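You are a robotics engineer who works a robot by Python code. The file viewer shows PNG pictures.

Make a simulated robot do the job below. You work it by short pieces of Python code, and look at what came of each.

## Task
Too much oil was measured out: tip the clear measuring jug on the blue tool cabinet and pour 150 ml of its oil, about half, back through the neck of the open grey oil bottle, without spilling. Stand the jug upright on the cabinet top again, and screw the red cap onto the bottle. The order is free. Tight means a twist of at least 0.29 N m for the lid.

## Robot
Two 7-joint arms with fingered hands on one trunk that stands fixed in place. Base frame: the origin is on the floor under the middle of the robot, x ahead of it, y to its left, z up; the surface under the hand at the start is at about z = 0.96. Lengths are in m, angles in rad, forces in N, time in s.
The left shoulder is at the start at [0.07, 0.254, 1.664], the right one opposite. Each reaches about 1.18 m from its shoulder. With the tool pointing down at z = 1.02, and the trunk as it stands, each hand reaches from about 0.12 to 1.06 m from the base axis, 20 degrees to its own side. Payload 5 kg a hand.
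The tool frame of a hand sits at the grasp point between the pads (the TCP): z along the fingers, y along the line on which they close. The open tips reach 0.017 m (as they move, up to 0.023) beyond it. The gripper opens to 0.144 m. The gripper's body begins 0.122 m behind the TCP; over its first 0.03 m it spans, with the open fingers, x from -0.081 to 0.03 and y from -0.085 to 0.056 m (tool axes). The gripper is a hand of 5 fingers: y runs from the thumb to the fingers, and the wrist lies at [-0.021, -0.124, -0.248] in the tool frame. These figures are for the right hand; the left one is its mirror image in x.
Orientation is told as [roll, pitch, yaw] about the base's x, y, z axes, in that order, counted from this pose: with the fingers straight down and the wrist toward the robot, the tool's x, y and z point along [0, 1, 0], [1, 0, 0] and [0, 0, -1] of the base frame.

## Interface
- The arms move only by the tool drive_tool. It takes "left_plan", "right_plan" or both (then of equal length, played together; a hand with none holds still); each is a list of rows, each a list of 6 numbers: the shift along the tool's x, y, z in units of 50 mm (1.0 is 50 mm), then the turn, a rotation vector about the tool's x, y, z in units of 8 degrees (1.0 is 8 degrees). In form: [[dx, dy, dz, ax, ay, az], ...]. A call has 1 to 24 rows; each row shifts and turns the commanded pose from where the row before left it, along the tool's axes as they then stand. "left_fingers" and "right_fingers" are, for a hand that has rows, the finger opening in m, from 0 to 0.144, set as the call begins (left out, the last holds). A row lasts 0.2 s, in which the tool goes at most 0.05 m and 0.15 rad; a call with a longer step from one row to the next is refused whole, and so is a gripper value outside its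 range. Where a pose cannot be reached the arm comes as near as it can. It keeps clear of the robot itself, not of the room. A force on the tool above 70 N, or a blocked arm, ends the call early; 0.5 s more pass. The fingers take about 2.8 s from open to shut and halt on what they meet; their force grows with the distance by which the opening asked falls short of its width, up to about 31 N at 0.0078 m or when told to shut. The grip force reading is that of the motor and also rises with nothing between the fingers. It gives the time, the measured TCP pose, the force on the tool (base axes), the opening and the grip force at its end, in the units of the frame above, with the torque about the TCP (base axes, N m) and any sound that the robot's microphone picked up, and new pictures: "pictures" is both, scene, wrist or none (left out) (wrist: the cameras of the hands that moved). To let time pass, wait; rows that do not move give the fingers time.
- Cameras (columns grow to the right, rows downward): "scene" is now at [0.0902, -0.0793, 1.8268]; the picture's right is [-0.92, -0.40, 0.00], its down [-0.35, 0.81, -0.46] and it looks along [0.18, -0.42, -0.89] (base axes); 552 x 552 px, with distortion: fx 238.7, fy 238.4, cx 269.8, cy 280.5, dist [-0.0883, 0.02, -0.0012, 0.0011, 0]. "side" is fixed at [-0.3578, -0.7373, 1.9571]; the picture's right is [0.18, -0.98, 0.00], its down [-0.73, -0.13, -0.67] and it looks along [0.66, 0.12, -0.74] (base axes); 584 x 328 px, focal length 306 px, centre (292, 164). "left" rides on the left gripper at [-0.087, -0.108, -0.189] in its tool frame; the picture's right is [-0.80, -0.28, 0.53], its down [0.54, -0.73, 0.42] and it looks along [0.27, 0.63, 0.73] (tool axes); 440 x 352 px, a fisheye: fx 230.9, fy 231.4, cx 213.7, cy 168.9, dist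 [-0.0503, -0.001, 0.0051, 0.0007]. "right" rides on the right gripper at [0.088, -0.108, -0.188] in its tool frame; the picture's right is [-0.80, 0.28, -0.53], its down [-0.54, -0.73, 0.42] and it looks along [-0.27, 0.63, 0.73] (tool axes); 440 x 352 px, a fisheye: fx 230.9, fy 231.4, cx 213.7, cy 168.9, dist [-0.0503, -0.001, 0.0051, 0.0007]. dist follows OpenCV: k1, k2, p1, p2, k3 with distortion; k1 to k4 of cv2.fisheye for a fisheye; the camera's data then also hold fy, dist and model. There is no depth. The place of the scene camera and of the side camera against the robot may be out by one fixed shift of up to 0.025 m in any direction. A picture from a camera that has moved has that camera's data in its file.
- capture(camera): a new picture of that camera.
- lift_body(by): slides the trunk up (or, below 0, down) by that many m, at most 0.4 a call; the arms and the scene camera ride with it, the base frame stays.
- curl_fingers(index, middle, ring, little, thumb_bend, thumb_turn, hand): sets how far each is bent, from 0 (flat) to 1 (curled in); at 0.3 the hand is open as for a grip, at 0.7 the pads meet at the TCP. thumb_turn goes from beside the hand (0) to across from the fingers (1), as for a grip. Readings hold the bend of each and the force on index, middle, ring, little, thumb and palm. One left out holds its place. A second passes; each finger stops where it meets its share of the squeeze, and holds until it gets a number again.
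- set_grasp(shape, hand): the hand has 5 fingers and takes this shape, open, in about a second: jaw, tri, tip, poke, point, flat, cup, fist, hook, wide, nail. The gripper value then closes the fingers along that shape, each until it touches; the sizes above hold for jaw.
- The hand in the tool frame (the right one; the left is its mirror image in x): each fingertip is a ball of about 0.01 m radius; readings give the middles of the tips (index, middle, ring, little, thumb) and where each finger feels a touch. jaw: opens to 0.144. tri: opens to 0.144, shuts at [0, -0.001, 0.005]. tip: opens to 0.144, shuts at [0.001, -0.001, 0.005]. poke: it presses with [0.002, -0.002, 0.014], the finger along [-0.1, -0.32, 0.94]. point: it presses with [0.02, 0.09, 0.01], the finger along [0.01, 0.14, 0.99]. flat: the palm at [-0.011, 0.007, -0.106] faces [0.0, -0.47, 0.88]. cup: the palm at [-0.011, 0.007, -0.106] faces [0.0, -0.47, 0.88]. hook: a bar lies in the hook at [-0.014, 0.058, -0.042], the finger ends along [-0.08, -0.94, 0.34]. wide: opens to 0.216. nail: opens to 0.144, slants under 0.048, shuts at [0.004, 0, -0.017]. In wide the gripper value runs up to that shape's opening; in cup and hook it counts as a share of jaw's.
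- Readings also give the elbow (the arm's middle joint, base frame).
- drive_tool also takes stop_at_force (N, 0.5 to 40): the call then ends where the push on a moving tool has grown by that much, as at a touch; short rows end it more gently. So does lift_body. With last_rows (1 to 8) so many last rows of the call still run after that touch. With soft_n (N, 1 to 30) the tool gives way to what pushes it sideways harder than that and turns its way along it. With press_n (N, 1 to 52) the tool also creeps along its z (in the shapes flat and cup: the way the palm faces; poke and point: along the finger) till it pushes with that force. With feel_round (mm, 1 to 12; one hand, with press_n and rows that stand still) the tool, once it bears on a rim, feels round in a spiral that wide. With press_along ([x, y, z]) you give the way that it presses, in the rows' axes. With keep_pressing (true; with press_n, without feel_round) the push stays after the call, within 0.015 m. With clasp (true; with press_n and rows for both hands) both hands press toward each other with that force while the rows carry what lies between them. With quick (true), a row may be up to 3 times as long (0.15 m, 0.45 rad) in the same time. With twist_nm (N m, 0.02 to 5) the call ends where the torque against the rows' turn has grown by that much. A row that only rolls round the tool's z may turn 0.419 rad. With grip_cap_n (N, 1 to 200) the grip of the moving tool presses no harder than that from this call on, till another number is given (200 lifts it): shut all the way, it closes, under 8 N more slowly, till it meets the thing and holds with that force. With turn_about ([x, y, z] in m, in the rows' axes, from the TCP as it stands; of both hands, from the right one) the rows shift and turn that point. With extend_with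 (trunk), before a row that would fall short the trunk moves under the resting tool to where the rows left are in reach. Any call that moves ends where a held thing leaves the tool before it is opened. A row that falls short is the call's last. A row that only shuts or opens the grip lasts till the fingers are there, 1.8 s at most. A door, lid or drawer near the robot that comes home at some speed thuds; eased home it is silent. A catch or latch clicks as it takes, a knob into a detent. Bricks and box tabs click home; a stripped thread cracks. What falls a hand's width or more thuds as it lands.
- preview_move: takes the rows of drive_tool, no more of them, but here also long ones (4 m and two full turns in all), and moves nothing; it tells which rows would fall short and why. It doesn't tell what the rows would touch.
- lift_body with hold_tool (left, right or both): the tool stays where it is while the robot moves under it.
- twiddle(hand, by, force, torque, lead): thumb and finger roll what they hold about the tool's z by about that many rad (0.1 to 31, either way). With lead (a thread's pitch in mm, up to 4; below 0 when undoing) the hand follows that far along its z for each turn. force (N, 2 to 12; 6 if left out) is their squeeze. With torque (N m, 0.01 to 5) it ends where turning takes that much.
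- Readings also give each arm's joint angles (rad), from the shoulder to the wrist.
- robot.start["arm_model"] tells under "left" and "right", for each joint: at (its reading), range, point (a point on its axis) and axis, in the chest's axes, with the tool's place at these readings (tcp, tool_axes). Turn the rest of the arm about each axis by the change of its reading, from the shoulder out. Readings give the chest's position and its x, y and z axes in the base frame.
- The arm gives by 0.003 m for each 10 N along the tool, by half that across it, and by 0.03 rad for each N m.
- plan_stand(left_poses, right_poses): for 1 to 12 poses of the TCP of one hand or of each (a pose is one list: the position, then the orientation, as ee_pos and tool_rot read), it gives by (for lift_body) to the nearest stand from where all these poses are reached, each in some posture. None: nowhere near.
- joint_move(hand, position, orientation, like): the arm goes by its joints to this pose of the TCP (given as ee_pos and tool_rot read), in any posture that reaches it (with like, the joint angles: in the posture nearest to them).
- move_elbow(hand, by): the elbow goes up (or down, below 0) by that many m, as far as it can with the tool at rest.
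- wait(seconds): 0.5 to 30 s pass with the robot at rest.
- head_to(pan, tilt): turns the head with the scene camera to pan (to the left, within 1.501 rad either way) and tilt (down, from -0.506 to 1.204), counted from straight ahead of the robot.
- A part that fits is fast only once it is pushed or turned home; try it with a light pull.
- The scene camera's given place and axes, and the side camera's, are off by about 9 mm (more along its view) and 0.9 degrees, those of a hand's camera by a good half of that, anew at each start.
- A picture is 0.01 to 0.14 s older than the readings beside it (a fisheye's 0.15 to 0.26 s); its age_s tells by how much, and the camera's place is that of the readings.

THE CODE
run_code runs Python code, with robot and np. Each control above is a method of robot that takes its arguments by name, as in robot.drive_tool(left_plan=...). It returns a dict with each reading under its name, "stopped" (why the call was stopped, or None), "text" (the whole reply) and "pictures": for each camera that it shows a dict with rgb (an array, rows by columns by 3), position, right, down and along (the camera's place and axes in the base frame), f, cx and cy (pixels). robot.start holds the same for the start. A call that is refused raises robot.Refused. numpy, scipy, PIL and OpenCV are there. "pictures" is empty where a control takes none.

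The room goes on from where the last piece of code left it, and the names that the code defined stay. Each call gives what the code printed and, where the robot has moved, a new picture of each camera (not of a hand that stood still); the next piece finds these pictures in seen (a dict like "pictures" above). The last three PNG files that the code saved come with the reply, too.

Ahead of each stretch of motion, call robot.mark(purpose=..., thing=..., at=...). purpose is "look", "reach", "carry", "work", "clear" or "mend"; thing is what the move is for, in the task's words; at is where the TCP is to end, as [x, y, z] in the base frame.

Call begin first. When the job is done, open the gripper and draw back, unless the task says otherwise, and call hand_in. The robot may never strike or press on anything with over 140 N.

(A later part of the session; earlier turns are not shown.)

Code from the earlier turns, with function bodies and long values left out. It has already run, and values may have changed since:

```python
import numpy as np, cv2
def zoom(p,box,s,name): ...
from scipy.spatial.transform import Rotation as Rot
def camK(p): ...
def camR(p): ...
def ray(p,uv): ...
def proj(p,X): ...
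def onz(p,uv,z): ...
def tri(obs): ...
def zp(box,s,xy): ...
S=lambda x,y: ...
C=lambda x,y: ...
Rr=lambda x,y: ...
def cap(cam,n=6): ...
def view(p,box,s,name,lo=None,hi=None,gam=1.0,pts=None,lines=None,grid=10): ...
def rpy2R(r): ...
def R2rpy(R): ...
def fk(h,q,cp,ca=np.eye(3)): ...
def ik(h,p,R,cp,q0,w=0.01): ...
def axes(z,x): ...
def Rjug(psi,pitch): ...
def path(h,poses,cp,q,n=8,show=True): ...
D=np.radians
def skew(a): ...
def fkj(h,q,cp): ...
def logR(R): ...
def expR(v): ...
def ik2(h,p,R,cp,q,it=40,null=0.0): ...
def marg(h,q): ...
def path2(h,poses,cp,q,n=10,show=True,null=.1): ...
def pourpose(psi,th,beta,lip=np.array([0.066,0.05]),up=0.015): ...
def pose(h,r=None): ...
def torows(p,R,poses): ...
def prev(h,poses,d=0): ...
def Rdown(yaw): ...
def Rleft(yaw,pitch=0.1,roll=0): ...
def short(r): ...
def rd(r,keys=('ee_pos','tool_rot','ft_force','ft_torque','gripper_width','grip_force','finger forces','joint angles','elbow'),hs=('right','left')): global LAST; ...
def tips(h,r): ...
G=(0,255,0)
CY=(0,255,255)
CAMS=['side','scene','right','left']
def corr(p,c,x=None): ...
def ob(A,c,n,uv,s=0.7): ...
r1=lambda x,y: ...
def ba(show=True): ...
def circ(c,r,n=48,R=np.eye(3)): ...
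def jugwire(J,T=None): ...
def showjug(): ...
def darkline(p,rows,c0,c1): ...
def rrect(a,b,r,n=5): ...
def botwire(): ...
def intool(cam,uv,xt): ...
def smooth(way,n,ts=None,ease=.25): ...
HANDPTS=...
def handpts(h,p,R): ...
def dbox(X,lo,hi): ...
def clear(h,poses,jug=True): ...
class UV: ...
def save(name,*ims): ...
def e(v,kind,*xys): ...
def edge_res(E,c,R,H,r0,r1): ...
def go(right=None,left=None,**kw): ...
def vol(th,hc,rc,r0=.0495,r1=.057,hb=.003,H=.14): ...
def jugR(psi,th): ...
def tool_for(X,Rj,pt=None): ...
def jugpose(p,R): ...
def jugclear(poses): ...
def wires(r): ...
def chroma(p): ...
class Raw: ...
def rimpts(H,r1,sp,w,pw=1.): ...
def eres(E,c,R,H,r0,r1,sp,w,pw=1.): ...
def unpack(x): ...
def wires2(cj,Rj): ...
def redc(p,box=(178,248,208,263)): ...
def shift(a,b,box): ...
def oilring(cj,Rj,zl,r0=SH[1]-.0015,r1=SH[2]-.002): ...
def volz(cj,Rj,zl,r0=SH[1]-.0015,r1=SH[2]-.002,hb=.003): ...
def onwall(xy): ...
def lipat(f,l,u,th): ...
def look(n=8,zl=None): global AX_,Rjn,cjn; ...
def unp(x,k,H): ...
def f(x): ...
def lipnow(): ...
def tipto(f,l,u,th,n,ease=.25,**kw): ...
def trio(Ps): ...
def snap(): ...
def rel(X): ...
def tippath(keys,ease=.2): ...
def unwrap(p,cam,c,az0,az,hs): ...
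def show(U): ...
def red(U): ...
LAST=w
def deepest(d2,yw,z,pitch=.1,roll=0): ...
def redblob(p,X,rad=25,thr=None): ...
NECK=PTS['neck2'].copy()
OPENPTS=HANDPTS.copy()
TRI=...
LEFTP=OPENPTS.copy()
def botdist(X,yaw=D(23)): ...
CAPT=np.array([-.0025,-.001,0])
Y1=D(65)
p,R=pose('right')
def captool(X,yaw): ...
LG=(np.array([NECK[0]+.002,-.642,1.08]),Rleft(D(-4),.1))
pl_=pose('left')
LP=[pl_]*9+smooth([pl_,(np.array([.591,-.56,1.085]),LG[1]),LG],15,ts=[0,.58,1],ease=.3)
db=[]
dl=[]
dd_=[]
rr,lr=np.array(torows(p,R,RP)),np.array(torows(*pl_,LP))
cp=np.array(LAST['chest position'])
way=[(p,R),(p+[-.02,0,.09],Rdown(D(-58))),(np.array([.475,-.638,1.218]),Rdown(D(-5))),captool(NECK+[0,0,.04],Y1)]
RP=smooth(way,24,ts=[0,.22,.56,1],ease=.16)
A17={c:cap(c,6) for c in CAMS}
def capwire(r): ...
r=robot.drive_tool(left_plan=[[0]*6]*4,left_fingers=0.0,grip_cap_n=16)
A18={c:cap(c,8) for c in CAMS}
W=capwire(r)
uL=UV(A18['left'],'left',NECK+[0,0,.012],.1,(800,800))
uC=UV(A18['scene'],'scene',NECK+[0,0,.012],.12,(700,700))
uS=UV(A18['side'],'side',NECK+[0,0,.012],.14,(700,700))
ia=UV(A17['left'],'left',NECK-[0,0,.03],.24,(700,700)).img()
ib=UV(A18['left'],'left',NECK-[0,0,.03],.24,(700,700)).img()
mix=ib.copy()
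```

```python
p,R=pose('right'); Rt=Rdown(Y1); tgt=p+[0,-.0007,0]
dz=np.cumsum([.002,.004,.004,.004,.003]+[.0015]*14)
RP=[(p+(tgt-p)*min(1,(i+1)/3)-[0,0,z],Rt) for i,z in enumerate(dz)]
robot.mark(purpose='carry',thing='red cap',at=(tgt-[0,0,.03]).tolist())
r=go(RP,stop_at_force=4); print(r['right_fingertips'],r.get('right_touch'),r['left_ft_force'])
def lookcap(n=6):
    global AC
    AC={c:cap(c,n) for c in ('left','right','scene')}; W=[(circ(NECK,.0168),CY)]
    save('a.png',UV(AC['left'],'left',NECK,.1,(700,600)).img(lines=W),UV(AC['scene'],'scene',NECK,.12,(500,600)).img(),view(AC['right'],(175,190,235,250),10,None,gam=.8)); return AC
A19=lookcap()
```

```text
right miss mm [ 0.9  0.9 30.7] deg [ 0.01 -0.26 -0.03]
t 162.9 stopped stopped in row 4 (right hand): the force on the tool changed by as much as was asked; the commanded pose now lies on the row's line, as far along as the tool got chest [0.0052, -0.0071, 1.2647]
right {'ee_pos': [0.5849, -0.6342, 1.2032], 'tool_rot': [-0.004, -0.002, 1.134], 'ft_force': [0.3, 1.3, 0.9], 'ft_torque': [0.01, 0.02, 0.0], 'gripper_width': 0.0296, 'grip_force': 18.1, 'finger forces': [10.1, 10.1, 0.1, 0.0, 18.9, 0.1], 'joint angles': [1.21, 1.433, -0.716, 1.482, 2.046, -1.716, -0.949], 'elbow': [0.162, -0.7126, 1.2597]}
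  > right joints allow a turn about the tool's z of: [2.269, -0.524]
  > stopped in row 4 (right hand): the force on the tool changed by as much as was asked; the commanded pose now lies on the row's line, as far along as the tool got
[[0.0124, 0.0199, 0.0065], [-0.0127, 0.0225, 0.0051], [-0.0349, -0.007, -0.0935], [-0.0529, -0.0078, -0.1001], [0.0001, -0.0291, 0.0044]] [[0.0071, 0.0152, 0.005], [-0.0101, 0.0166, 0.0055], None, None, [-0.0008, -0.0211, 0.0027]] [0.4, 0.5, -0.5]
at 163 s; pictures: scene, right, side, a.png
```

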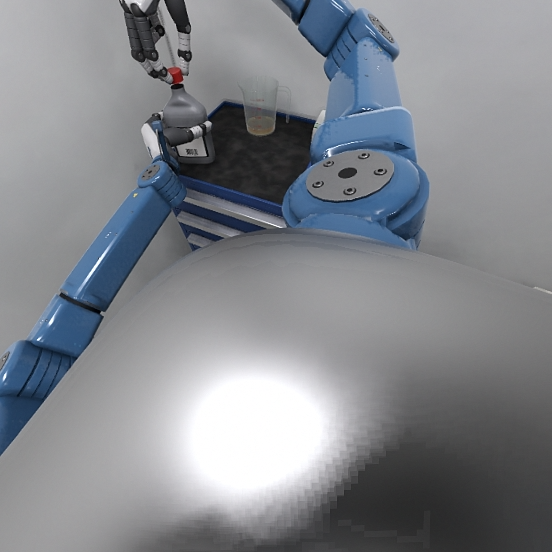

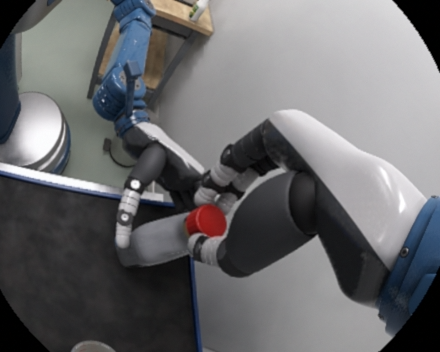

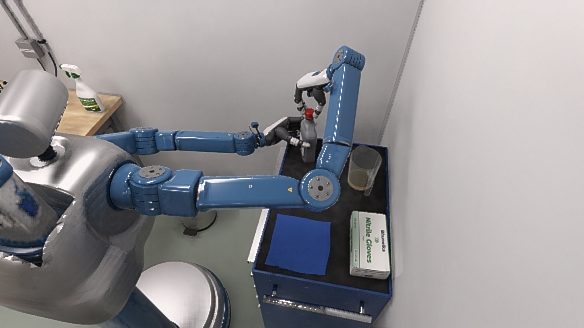

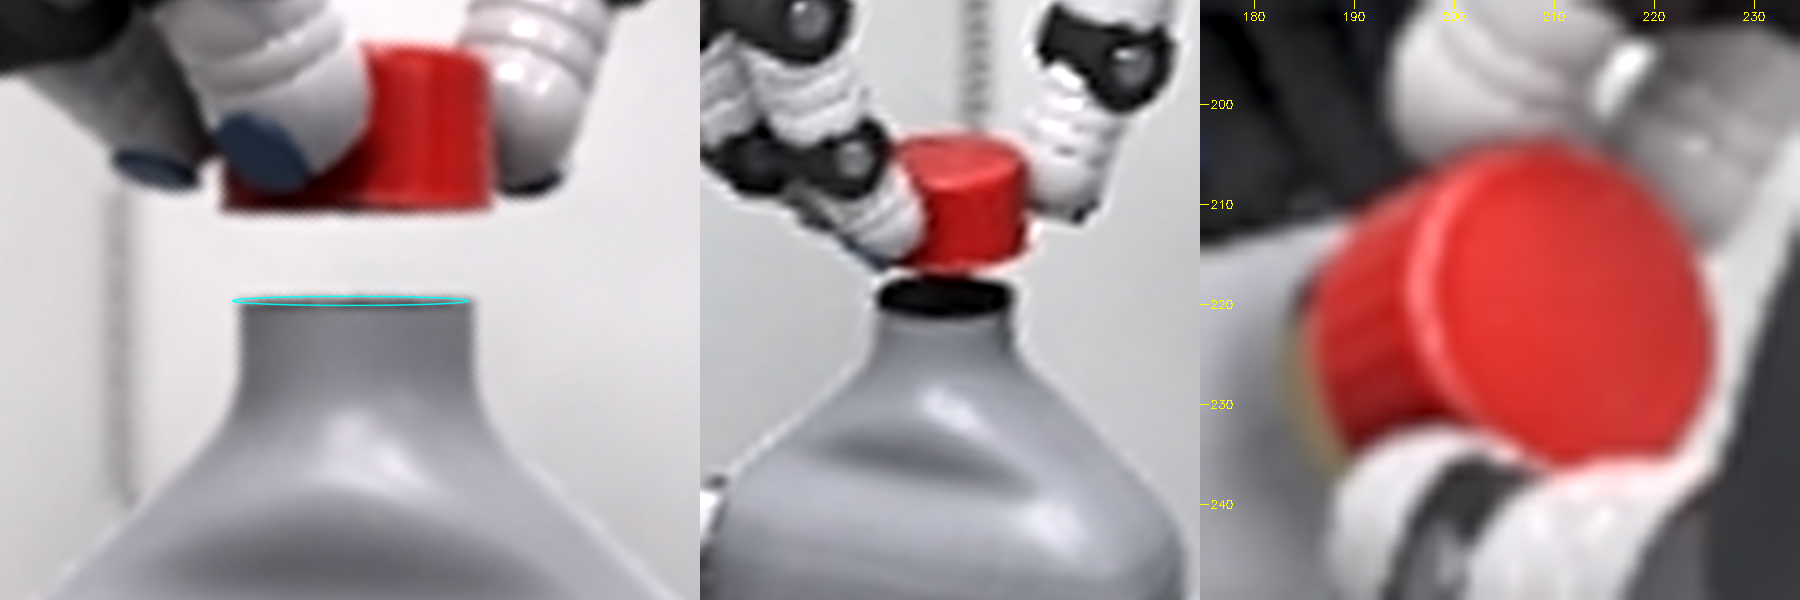

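```python
w=robot.wait(seconds=2); LAST=w; print(w['right_mean force'],w['right_ft_torque'],w['left_mean force'],w['right_ee_pos'],w['right_tool_rot'],w['right_finger forces'])
A19={c:cap(c,12) for c in CAMS}
uL=UV(A19['left'],'left',NECK+[0,0,.006],.07,(800,600)); uS=UV(A19['side'],'side',NECK+[0,0,.012],.1,(600,600))
save('a.png',uL.img(lo=120,hi=200),uS.img(),view(A19['right'],(172,195,212,235+0),15,None,gam=.8))
```

```text
[0.28, -0.03, 0.7] [0.03, 0.0, 0.01] [-0.57, -0.08, -0.21] [0.5848, -0.6343, 1.2033] [-0.004, -0.002, 1.134] [10.2, 10.2, 0.0, 0.0, 18.9, 0.0]
at 165 s; pictures: scene, side, a.png
```

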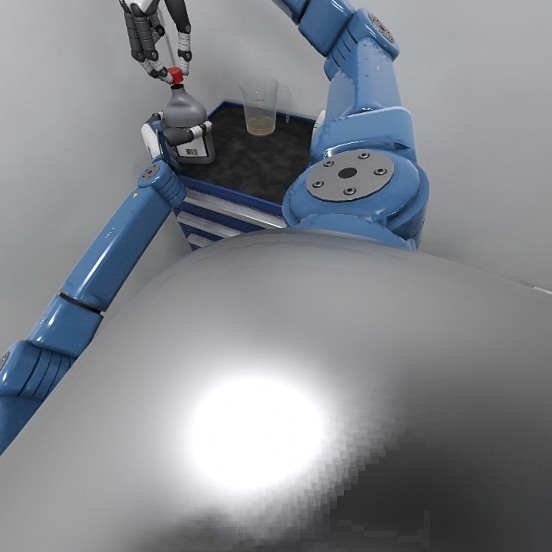

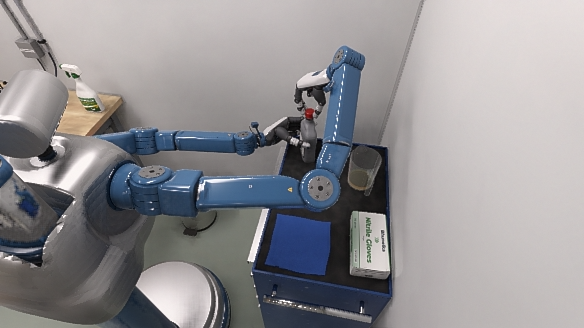

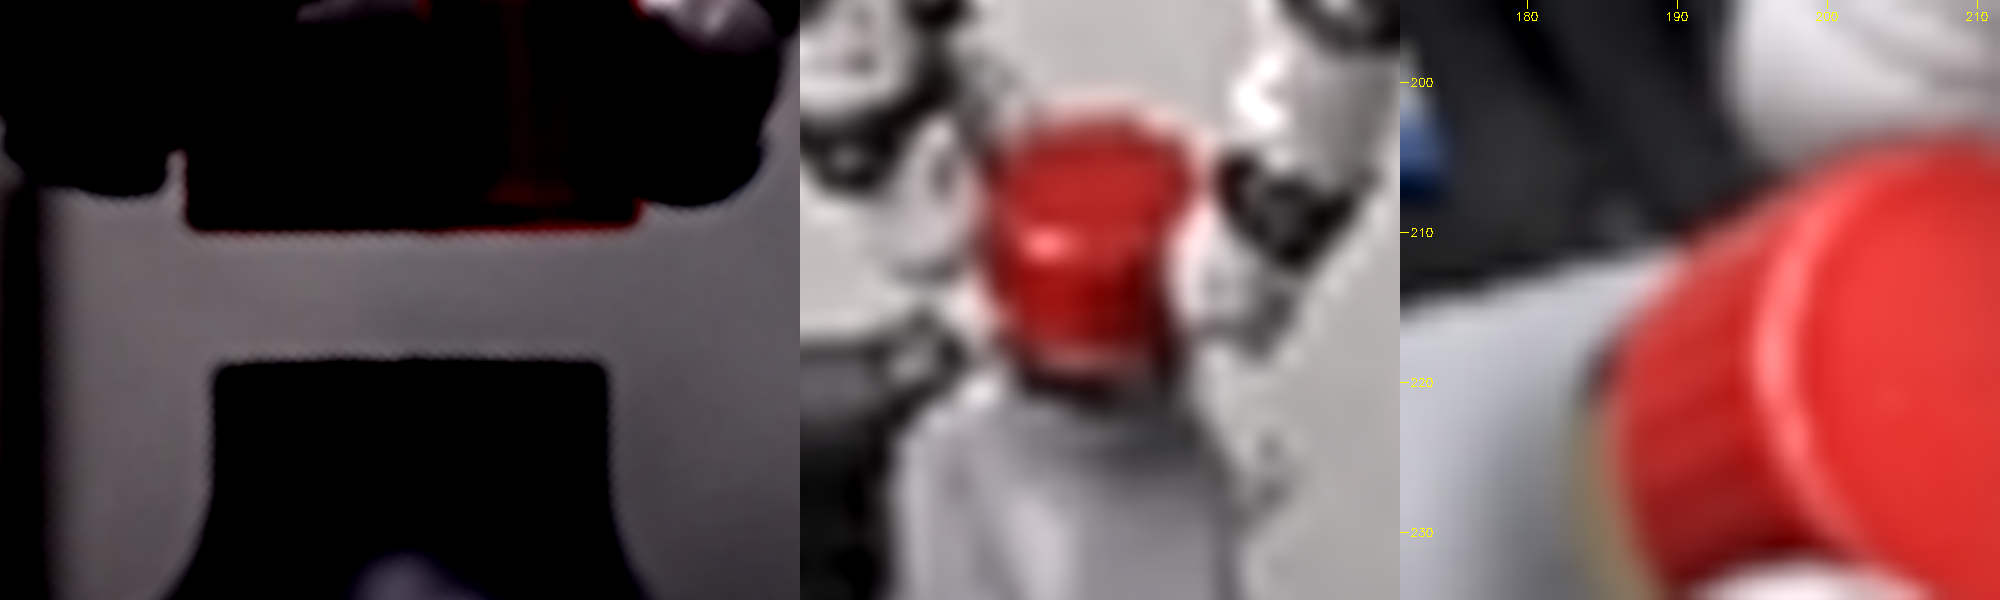

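```python
robot.mark(purpose='work',thing='set the red cap on the bottle neck',at=[.585,-.635,1.195])
r=robot.drive_tool(right_plan=[[0]*6]*3,press_n=7,feel_round=3); rd(r,hs=['right'])
for l in r['text'].split('\n'):
    if not l.startswith(('left_','right_','clock','chest','trunk travel','head')): print('  >',l)
print(r.get('right_mean force'),r.get('left_mean force'),r['right_fingertips'],r.get('right_touch'))
A20=lookcap()
```

```text
t 169.9 stopped stopped in row 3 (right hand): it sank and bears again, or is held from two sides; the commanded pose is now the measured one chest [0.0053, -0.0072, 1.2646]
right {'ee_pos': [0.5856, -0.6333, 1.1876], 'tool_rot': [0.002, -0.003, 1.133], 'ft_force': [0.5, -1.1, 1.5], 'ft_torque': [0.02, -0.01, 0.01], 'gripper_width': 0.0295, 'grip_force': 17.7, 'finger forces': [10.1, 10.0, 0.0, 0.0, 18.8, 0.0], 'joint angles': [1.168, 1.449, -0.717, 1.494, 2.059, -1.679, -0.963], 'elbow': [0.1549, -0.7164, 1.2566]}
  > right joints allow a turn about the tool's z of: [2.269, -0.524]
  > the right tool went since the first touch: [0.0007, 0.0015, -0.0156]
  > stopped in row 3 (right hand): it sank and bears again, or is held from two sides; the commanded pose is now the measured one
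[0.35, -0.27, 2.86] [-0.28, 0.46, 0.01] [[0.0109, 0.0198, 0.0057], [-0.0108, 0.0233, 0.0047], [-0.0349, -0.007, -0.0935], [-0.0529, -0.0078, -0.1001], [0.0012, -0.0306, 0.0041]] [[0.007, 0.0139, 0.005], [-0.0098, 0.0161, 0.0049], None, None, [-0.0002, -0.0222, 0.0035]]
at 170 s; pictures: scene, right, side, a.png
```

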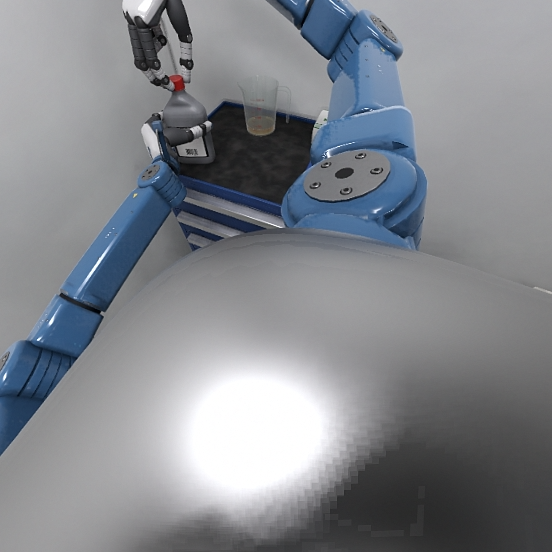

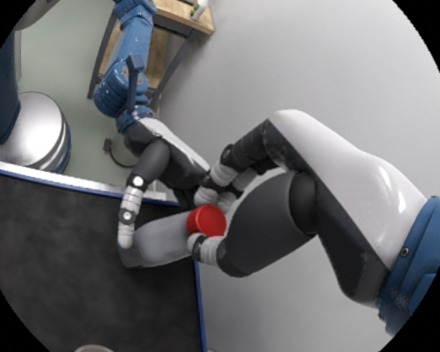

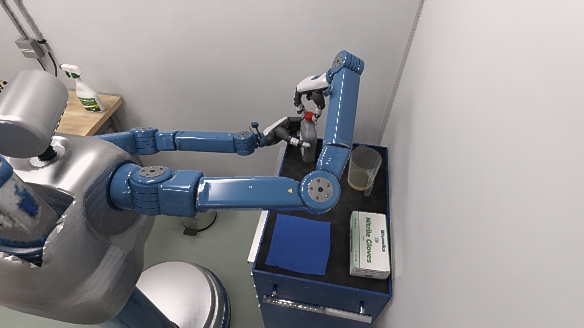

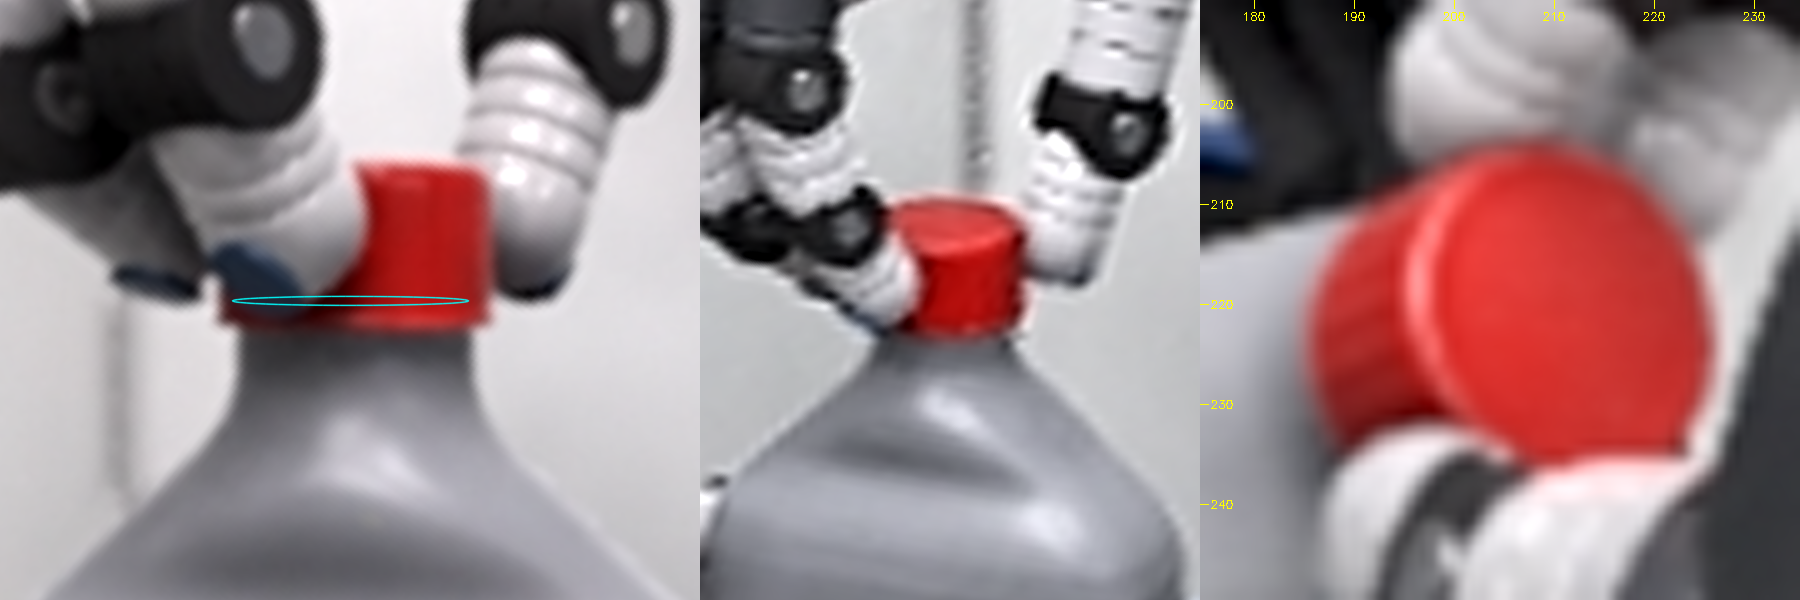

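```python
CT=[-.0022,-.0023,0.]
def info(r,hs=('right',)):
    rd(r,hs=hs)
    for l in r['text'].split('\n'):
        if not l.startswith(('left_','right_','clock','chest','trunk travel','head')): print('  >',l)
    print('left',r['left_ft_force'],r['left_ft_torque'],r['left_finger forces'],'tips',r['right_fingertips'],r.get('right_touch'))
def turnrows(total,n):
    u=(np.arange(n)+.5)/n; v=np.minimum(1,np.minimum(u,1-u)/.08)**.8; v=v/v.sum()*total
    return [[0,0,0,0,0,float(a/D(8))] for a in v]
rows=turnrows(2.1,24); print(robot.preview_move(right_plan=rows)['text'][:120])
robot.mark(purpose='work',thing='screw the red cap onto the bottle',at=list(LAST['right_ee_pos']))
r=robot.drive_tool(right_plan=rows,turn_about=CT,press_n=5,twist_nm=.4); info(r)
A21=lookcap()
```

```text
every row is in reach
right fingertips at the last pose, as now bent (base frame): [[0.606, -0.642, 1.181], [0.589, -0.6
t 175.2 stopped None chest [0.0054, -0.0061, 1.2639]
right {'ee_pos': [0.5889, -0.6378, 1.1862], 'tool_rot': [0.007, -0.005, -0.967], 'ft_force': [3.0, 0.6, 3.9], 'ft_torque': [-0.13, -0.07, 0.05], 'gripper_width': 0.0296, 'grip_force': 17.2, 'finger forces': [9.9, 10.2, 0.0, 0.0, 18.3, 0.0], 'joint angles': [1.051, 1.471, -0.609, 2.018, 1.037, -1.866, 1.272], 'elbow': [0.1433, -0.7172, 1.2559]}
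  > right joints allow a turn about the tool's z of: [0.175, -2.618]
left [-2.6, -1.4, -0.5] [-0.07, -0.05, -0.01] [7.8, 3.4, 1.7, 0.0, 14.2, 0.1] tips [[0.0122, 0.0196, 0.0058], [-0.012, 0.0242, 0.0045], [-0.0349, -0.007, -0.0935], [-0.0529, -0.0078, -0.1001], [0.0011, -0.0296, 0.0039]] [[0.007, 0.0143, 0.006], [-0.0114, 0.0174, 0.0053], None, None, [0.0007, -0.0208, 0.0031]]
at 175 s; pictures: scene, right, side, a.png
```

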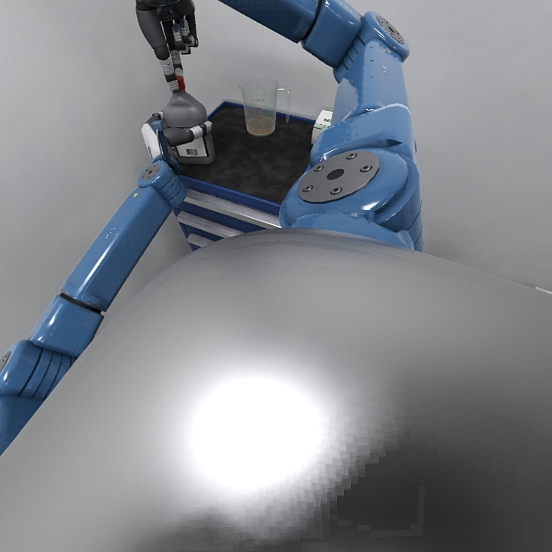

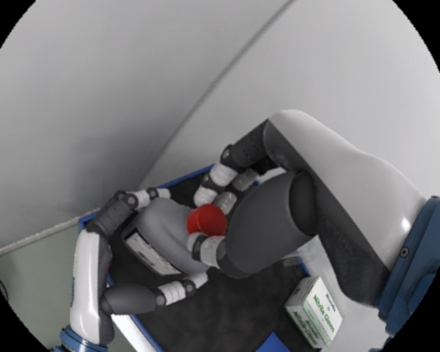

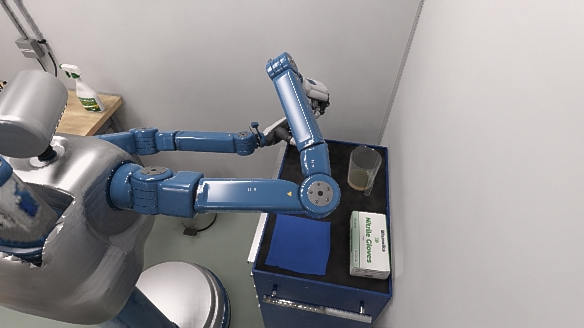

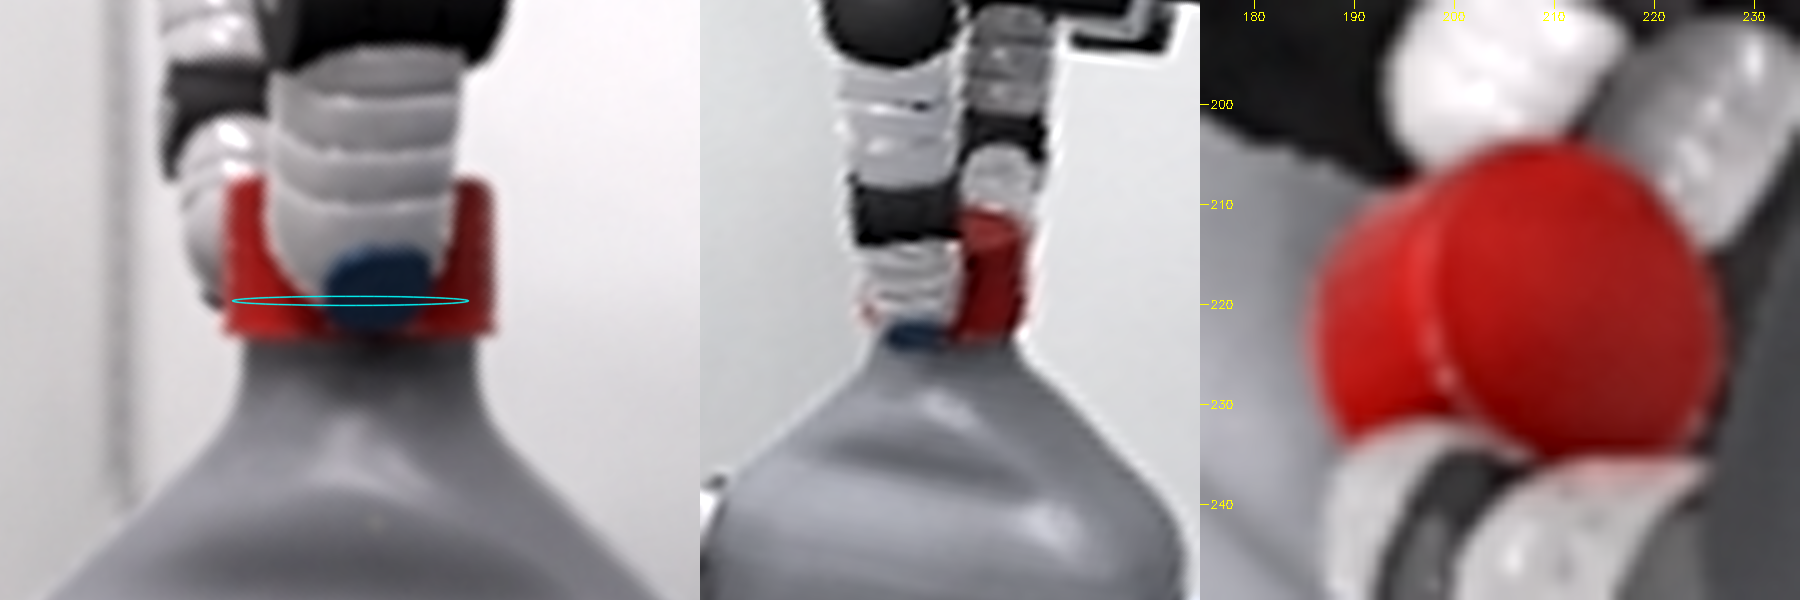

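```python
CT=[-.0028,-.0021,0.]
def stroke(total=2.1,n=24,tw=.4,grip=18,back=2.1):
    robot.mark(purpose='work',thing='screw the red cap onto the bottle',at=list(LAST['right_ee_pos']))
    r=robot.drive_tool(right_plan=[[0]*6]+turnrows(-back,10),turn_about=CT,right_fingers=.052); rd(r,hs=['right'])
    r=robot.drive_tool(right_plan=[[0]*6],right_fingers=0.0,grip_cap_n=grip); rd(r,hs=['right']); print(r.get('right_touch'))
    assert r['right_finger forces'][4]>6 and min(r['right_finger forces'][:2])>1.5
    r=robot.drive_tool(right_plan=turnrows(total,n),turn_about=CT,press_n=5,twist_nm=tw); info(r); return r
r=stroke(); A22=lookcap()
```

```text
t 179.8 stopped None chest [0.0072, -0.0072, 1.263]
right {'ee_pos': [0.5838, -0.6335, 1.1834], 'tool_rot': [-0.009, -0.008, 1.132], 'ft_force': [0.1, -0.1, -0.3], 'ft_torque': [0.03, 0.04, 0.01], 'gripper_width': 0.0528, 'grip_force': 0.1, 'finger forces': [0.0, 0.1, 0.0, 0.1, 0.0, 0.0], 'joint angles': [1.065, 1.449, -0.609, 1.504, 2.049, -1.677, -0.967], 'elbow': [0.1519, -0.7176, 1.2508]}
t 182.0 stopped None chest [0.0071, -0.0072, 1.2629]
right {'ee_pos': [0.5825, -0.635, 1.1829], 'tool_rot': [0.001, -0.002, 1.135], 'ft_force': [1.0, 0.5, 1.3], 'ft_torque': [-0.02, -0.03, -0.01], 'gripper_width': 0.0311, 'grip_force': 12.5, 'finger forces': [5.1, 5.9, 0.0, 0.0, 10.6, 0.0], 'joint angles': [1.066, 1.445, -0.609, 1.503, 2.046, -1.684, -0.963], 'elbow': [0.1517, -0.7141, 1.252]}
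[[0.0074, 0.0153, 0.005], [-0.0087, 0.018, 0.0047], None, None, [0.0004, -0.02, 0.0045]]
t 187.3 stopped None chest [0.005, -0.0054, 1.2633]
right {'ee_pos': [0.5898, -0.637, 1.1812], 'tool_rot': [0.008, 0.004, -0.967], 'ft_force': [3.3, 2.9, 4.7], 'ft_torque': [0.02, -0.04, 0.03], 'gripper_width': 0.0298, 'grip_force': 18.2, 'finger forces': [10.0, 9.1, 0.0, 0.1, 17.5, 0.0], 'joint angles': [0.922, 1.457, -0.473, 2.019, 1.026, -1.878, 1.267], 'elbow': [0.146, -0.717, 1.2501]}
  > right joints allow a turn about the tool's z of: [0.175, -2.618]
left [-2.1, -2.8, 0.7] [-0.02, -0.21, -0.01] [7.1, 2.6, 2.5, 0.0, 14.2, 0.1] tips [[0.0125, 0.0203, 0.0067], [-0.0121, 0.0246, 0.0044], [-0.0351, -0.0072, -0.0927], [-0.0522, -0.0073, -0.1004], [0.001, -0.0282, 0.0042]] [[0.0082, 0.0154, 0.0057], [-0.0105, 0.0173, 0.0051], None, None, [0.0007, -0.0194, 0.0044]]
at 187 s; pictures: scene, right, side, a.png
```

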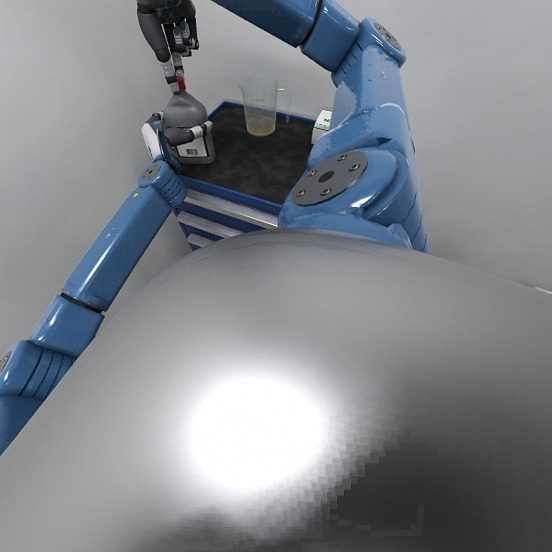

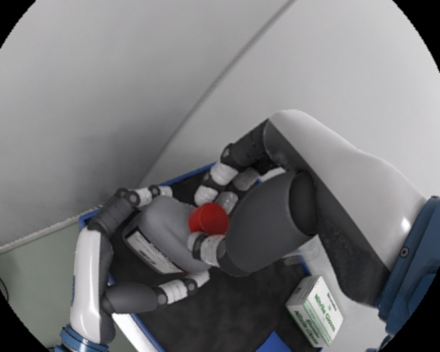

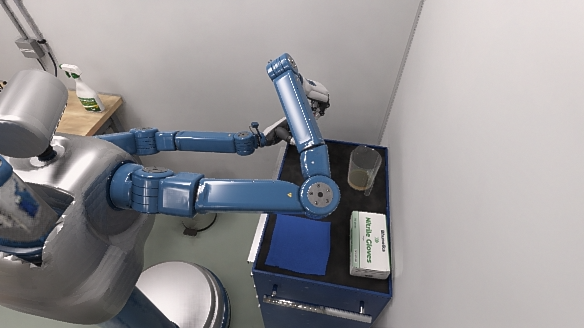

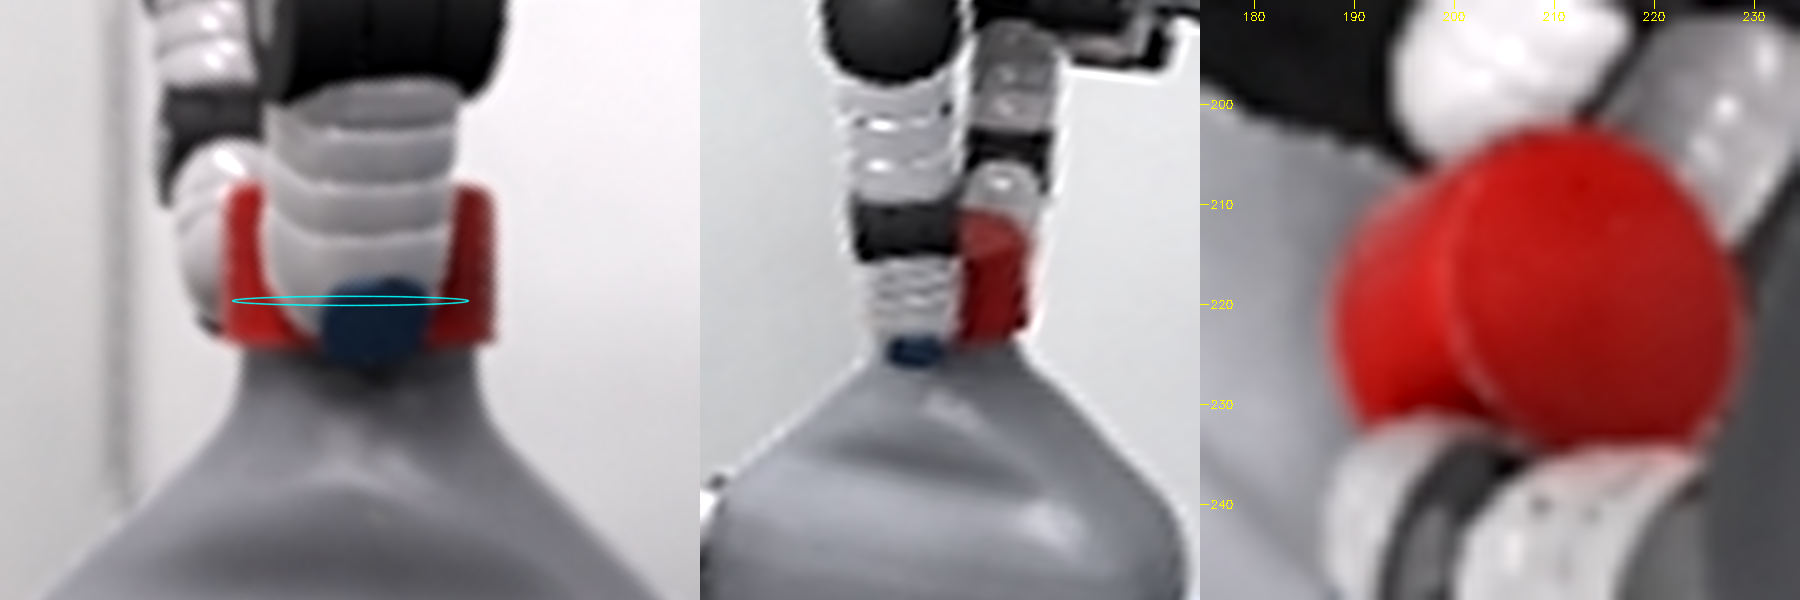

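```python
def stroke(z,total=2.1,n=24,tw=.4,grip=18,yaw=Y1):
    robot.mark(purpose='work',thing='screw the red cap onto the bottle',at=[.5855,-.6335,z])
    p,R=pose('right'); ct=np.array(CT); Rt=Rdown(yaw); C=np.array([.5855,-.6333,z])+Rdown(Y1)@ct
    P=[(a-b@ct,b) for a,b in smooth([(p+R@ct,R),(C,Rt)],18,ease=.12)]
    r=go([(p,R)]+P,right_fingers=.052)
    r=robot.drive_tool(right_plan=[[0]*6],right_fingers=0.0,grip_cap_n=grip); rd(r,hs=['right']); print(r.get('right_touch'))
    assert r['right_finger forces'][4]>6 and min(r['right_finger forces'][:2])>1.5
    r=robot.drive_tool(right_plan=turnrows(total,n),turn_about=CT,press_n=5,twist_nm=tw); info(r); return r
r=stroke(1.1845); A23=lookcap()
```

```text
right miss mm [-2.8  1.2 -1.9] deg [0.02 0.05 0.15]
t 193.5 stopped None chest [0.0063, -0.006, 1.2639]
right {'ee_pos': [0.5827, -0.6321, 1.1826], 'tool_rot': [0.001, 0.0, 1.137], 'ft_force': [0.5, -0.2, 0.1], 'ft_torque': [0.03, 0.04, 0.01], 'gripper_width': 0.0526, 'grip_force': 0.0, 'finger forces': [0.1, 0.0, 0.0, 0.1, 0.0, 0.0], 'joint angles': [0.99, 1.426, -0.511, 1.504, 2.023, -1.705, -0.955], 'elbow': [0.1596, -0.7147, 1.2435]}
  > right joints allow a turn about the tool's z of: [2.269, -0.524]
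t 195.0 stopped None chest [0.0065, -0.0059, 1.2639]
right {'ee_pos': [0.583, -0.632, 1.1824], 'tool_rot': [0.001, 0.005, 1.134], 'ft_force': [0.2, 0.3, 0.0], 'ft_torque': [-0.02, 0.02, -0.04], 'gripper_width': 0.0319, 'grip_force': 10.1, 'finger forces': [2.3, 1.9, 0.1, 0.1, 4.0, 0.1], 'joint angles': [0.991, 1.424, -0.511, 1.504, 2.019, -1.707, -0.951], 'elbow': [0.1581, -0.7158, 1.2431]}
[[0.0092, 0.013, 0.0057], [-0.0098, 0.017, 0.0056], None, None, [-0.0016, -0.0203, 0.0044]]
Traceback (most recent call last):
  File "code61", line 10, in <module>
    r=stroke(1.1845); A23=lookcap()
  File "code61", line 8, in stroke
    assert r['right_finger forces'][4]>6 and min(r['right_finger forces'][:2])>1.5
           ^^^^^^^^^^^^^^^^^^^^^^^^^^^^^^^^^^^^^^^^^^^^^^^^^^^^^^^^^^^^^^^^^^^^^^^
AssertionError
at 195 s; pictures: scene, right, side
```

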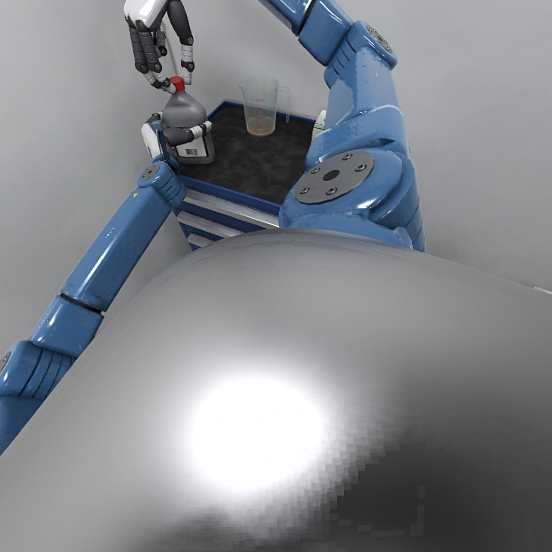

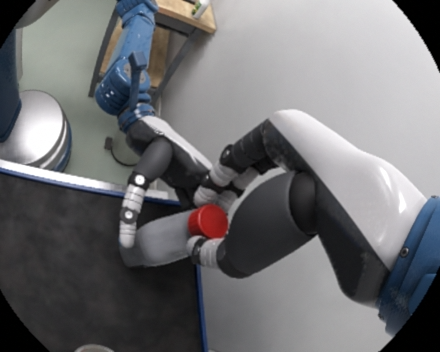

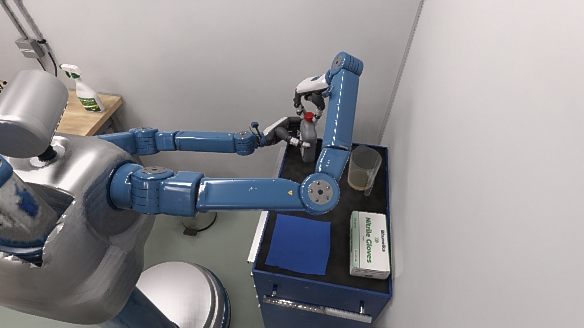

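```python
CT=[-.0035,-.002,0.]
r=robot.drive_tool(right_plan=[[0]*6]*2); rd(r,hs=['right']); assert r['right_finger forces'][4]>10
r=robot.drive_tool(right_plan=turnrows(2.1,24),turn_about=CT,press_n=5,twist_nm=.4); info(r); A23=lookcap()
```

```text
t 195.9 stopped None chest [0.0065, -0.0061, 1.2639]
right {'ee_pos': [0.5828, -0.6322, 1.1825], 'tool_rot': [0.001, 0.003, 1.134], 'ft_force': [-0.3, 0.7, 0.0], 'ft_torque': [0.05, 0.0, -0.01], 'gripper_width': 0.0296, 'grip_force': 12.7, 'finger forces': [5.6, 6.3, 0.1, 0.0, 10.8, 0.0], 'joint angles': [0.991, 1.426, -0.511, 1.504, 2.021, -1.707, -0.951], 'elbow': [0.1581, -0.7158, 1.2431]}
t 198.5 stopped stopped in row 8 (right hand): the torque grew by the amount asked; the commanded pose is now the measured one chest [0.006, -0.0057, 1.2639]
right {'ee_pos': [0.5863, -0.6317, 1.1815], 'tool_rot': [0.001, 0.008, 0.58], 'ft_force': [-0.5, 0.1, 0.6], 'ft_torque': [0.03, -0.02, 0.41], 'gripper_width': 0.029, 'grip_force': 18.1, 'finger forces': [8.2, 9.4, 0.0, 0.1, 14.9, 0.0], 'joint angles': [0.883, 1.639, -0.55, 1.716, 1.941, -1.316, -0.456], 'elbow': [0.0819, -0.7214, 1.2963]}
  > right joints allow a turn about the tool's z of: [1.571, -1.047]
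  > stopped in row 8 (right hand): the torque grew by the amount asked; the commanded pose is now the measured one
left [1.3, 1.5, 0.9] [-0.07, 0.01, -0.37] [9.0, 3.2, 2.4, 0.1, 13.8, 0.0] tips [[0.0131, 0.0172, 0.0053], [-0.0121, 0.0241, 0.0046], [-0.0356, -0.0072, -0.0931], [-0.0522, -0.0082, -0.1], [-0.0032, -0.0299, 0.0042]] [[0.0078, 0.0124, 0.0041], [-0.0114, 0.017, 0.0056], None, None, [-0.004, -0.021, 0.0037]]
at 198 s; pictures: scene, right, side, a.png
```

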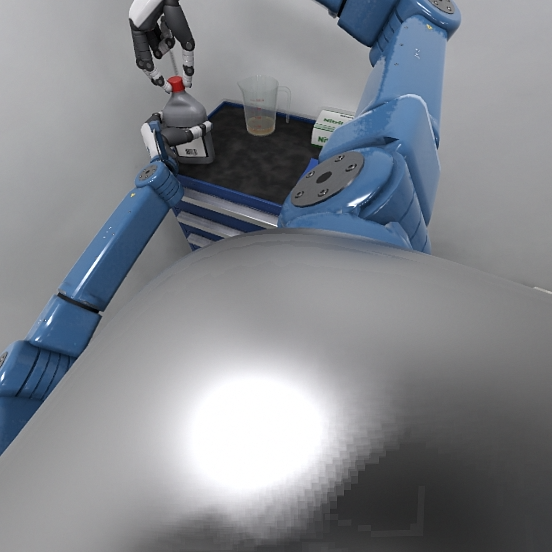

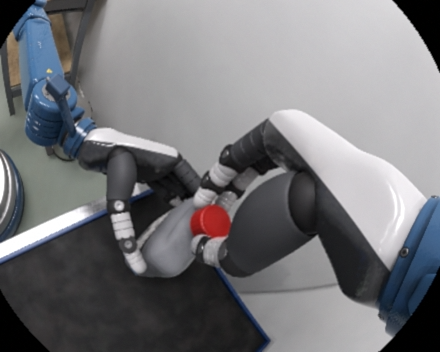

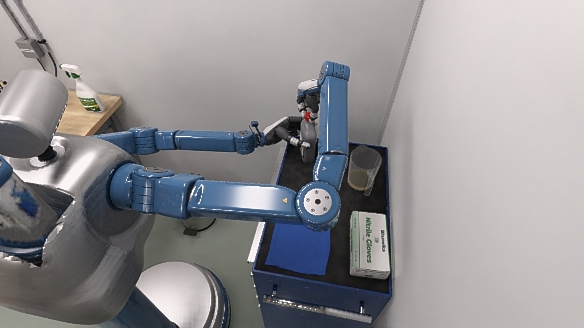

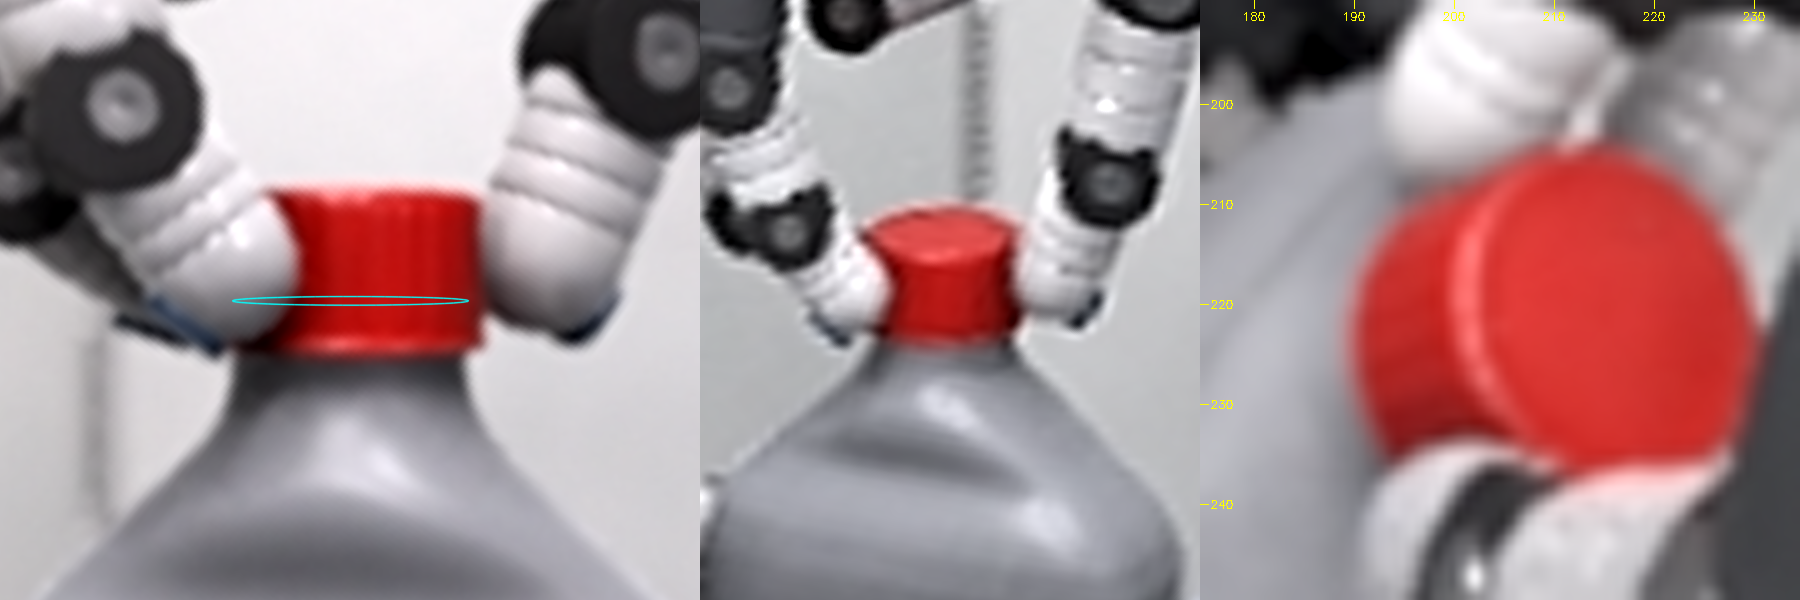

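```python
w=robot.wait(seconds=.5); LAST=w; print(w['right_ft_torque'],w['left_ft_torque'],w['right_mean force'],w['right_tool_rot'])
assert w['right_ft_torque'][2]>.33
p,R=pose('right'); end=(np.array([.53,-.62,1.29]),Rdown(D(15)))
robot.mark(purpose='clear',thing='red cap',at=end[0].tolist())
RP=[(p,R)]+smooth([(p,R),(p+[0,0,.05],R),end],12,ts=[0,.42,1],ease=.3)
r=go(RP,right_fingers=.07); print(r['left_ft_torque'],r['left_finger forces'])
A24=lookcap()
```

```text
[-0.02, 0.0, 0.41] [-0.08, -0.01, -0.36] [-0.86, 0.33, 1.31] [0.001, 0.008, 0.58]
right miss mm [-0.5  0.4  0. ] deg [-0.35 -0.03 -0.45]
t 203.3 stopped None chest [0.0058, -0.0058, 1.264]
right {'ee_pos': [0.5295, -0.6196, 1.29], 'tool_rot': [-0.006, 0.001, 0.254], 'ft_force': [-1.1, 0.4, 0.2], 'ft_torque': [0.01, 0.06, 0.03], 'gripper_width': 0.0702, 'grip_force': 0.1, 'finger forces': [0.0, 0.0, 0.0, 0.0, 0.0, 0.0], 'joint angles': [0.986, 1.73, -0.428, 1.848, 1.836, -1.433, -0.016], 'elbow': [0.0368, -0.7188, 1.3241]}
  > right joints allow a turn about the tool's z of: [1.047, -1.047]
[-0.08, -0.03, -0.01] [9.3, 3.0, 2.6, 0.1, 13.8, 0.0]
at 203 s; pictures: scene, right, side, a.png
```

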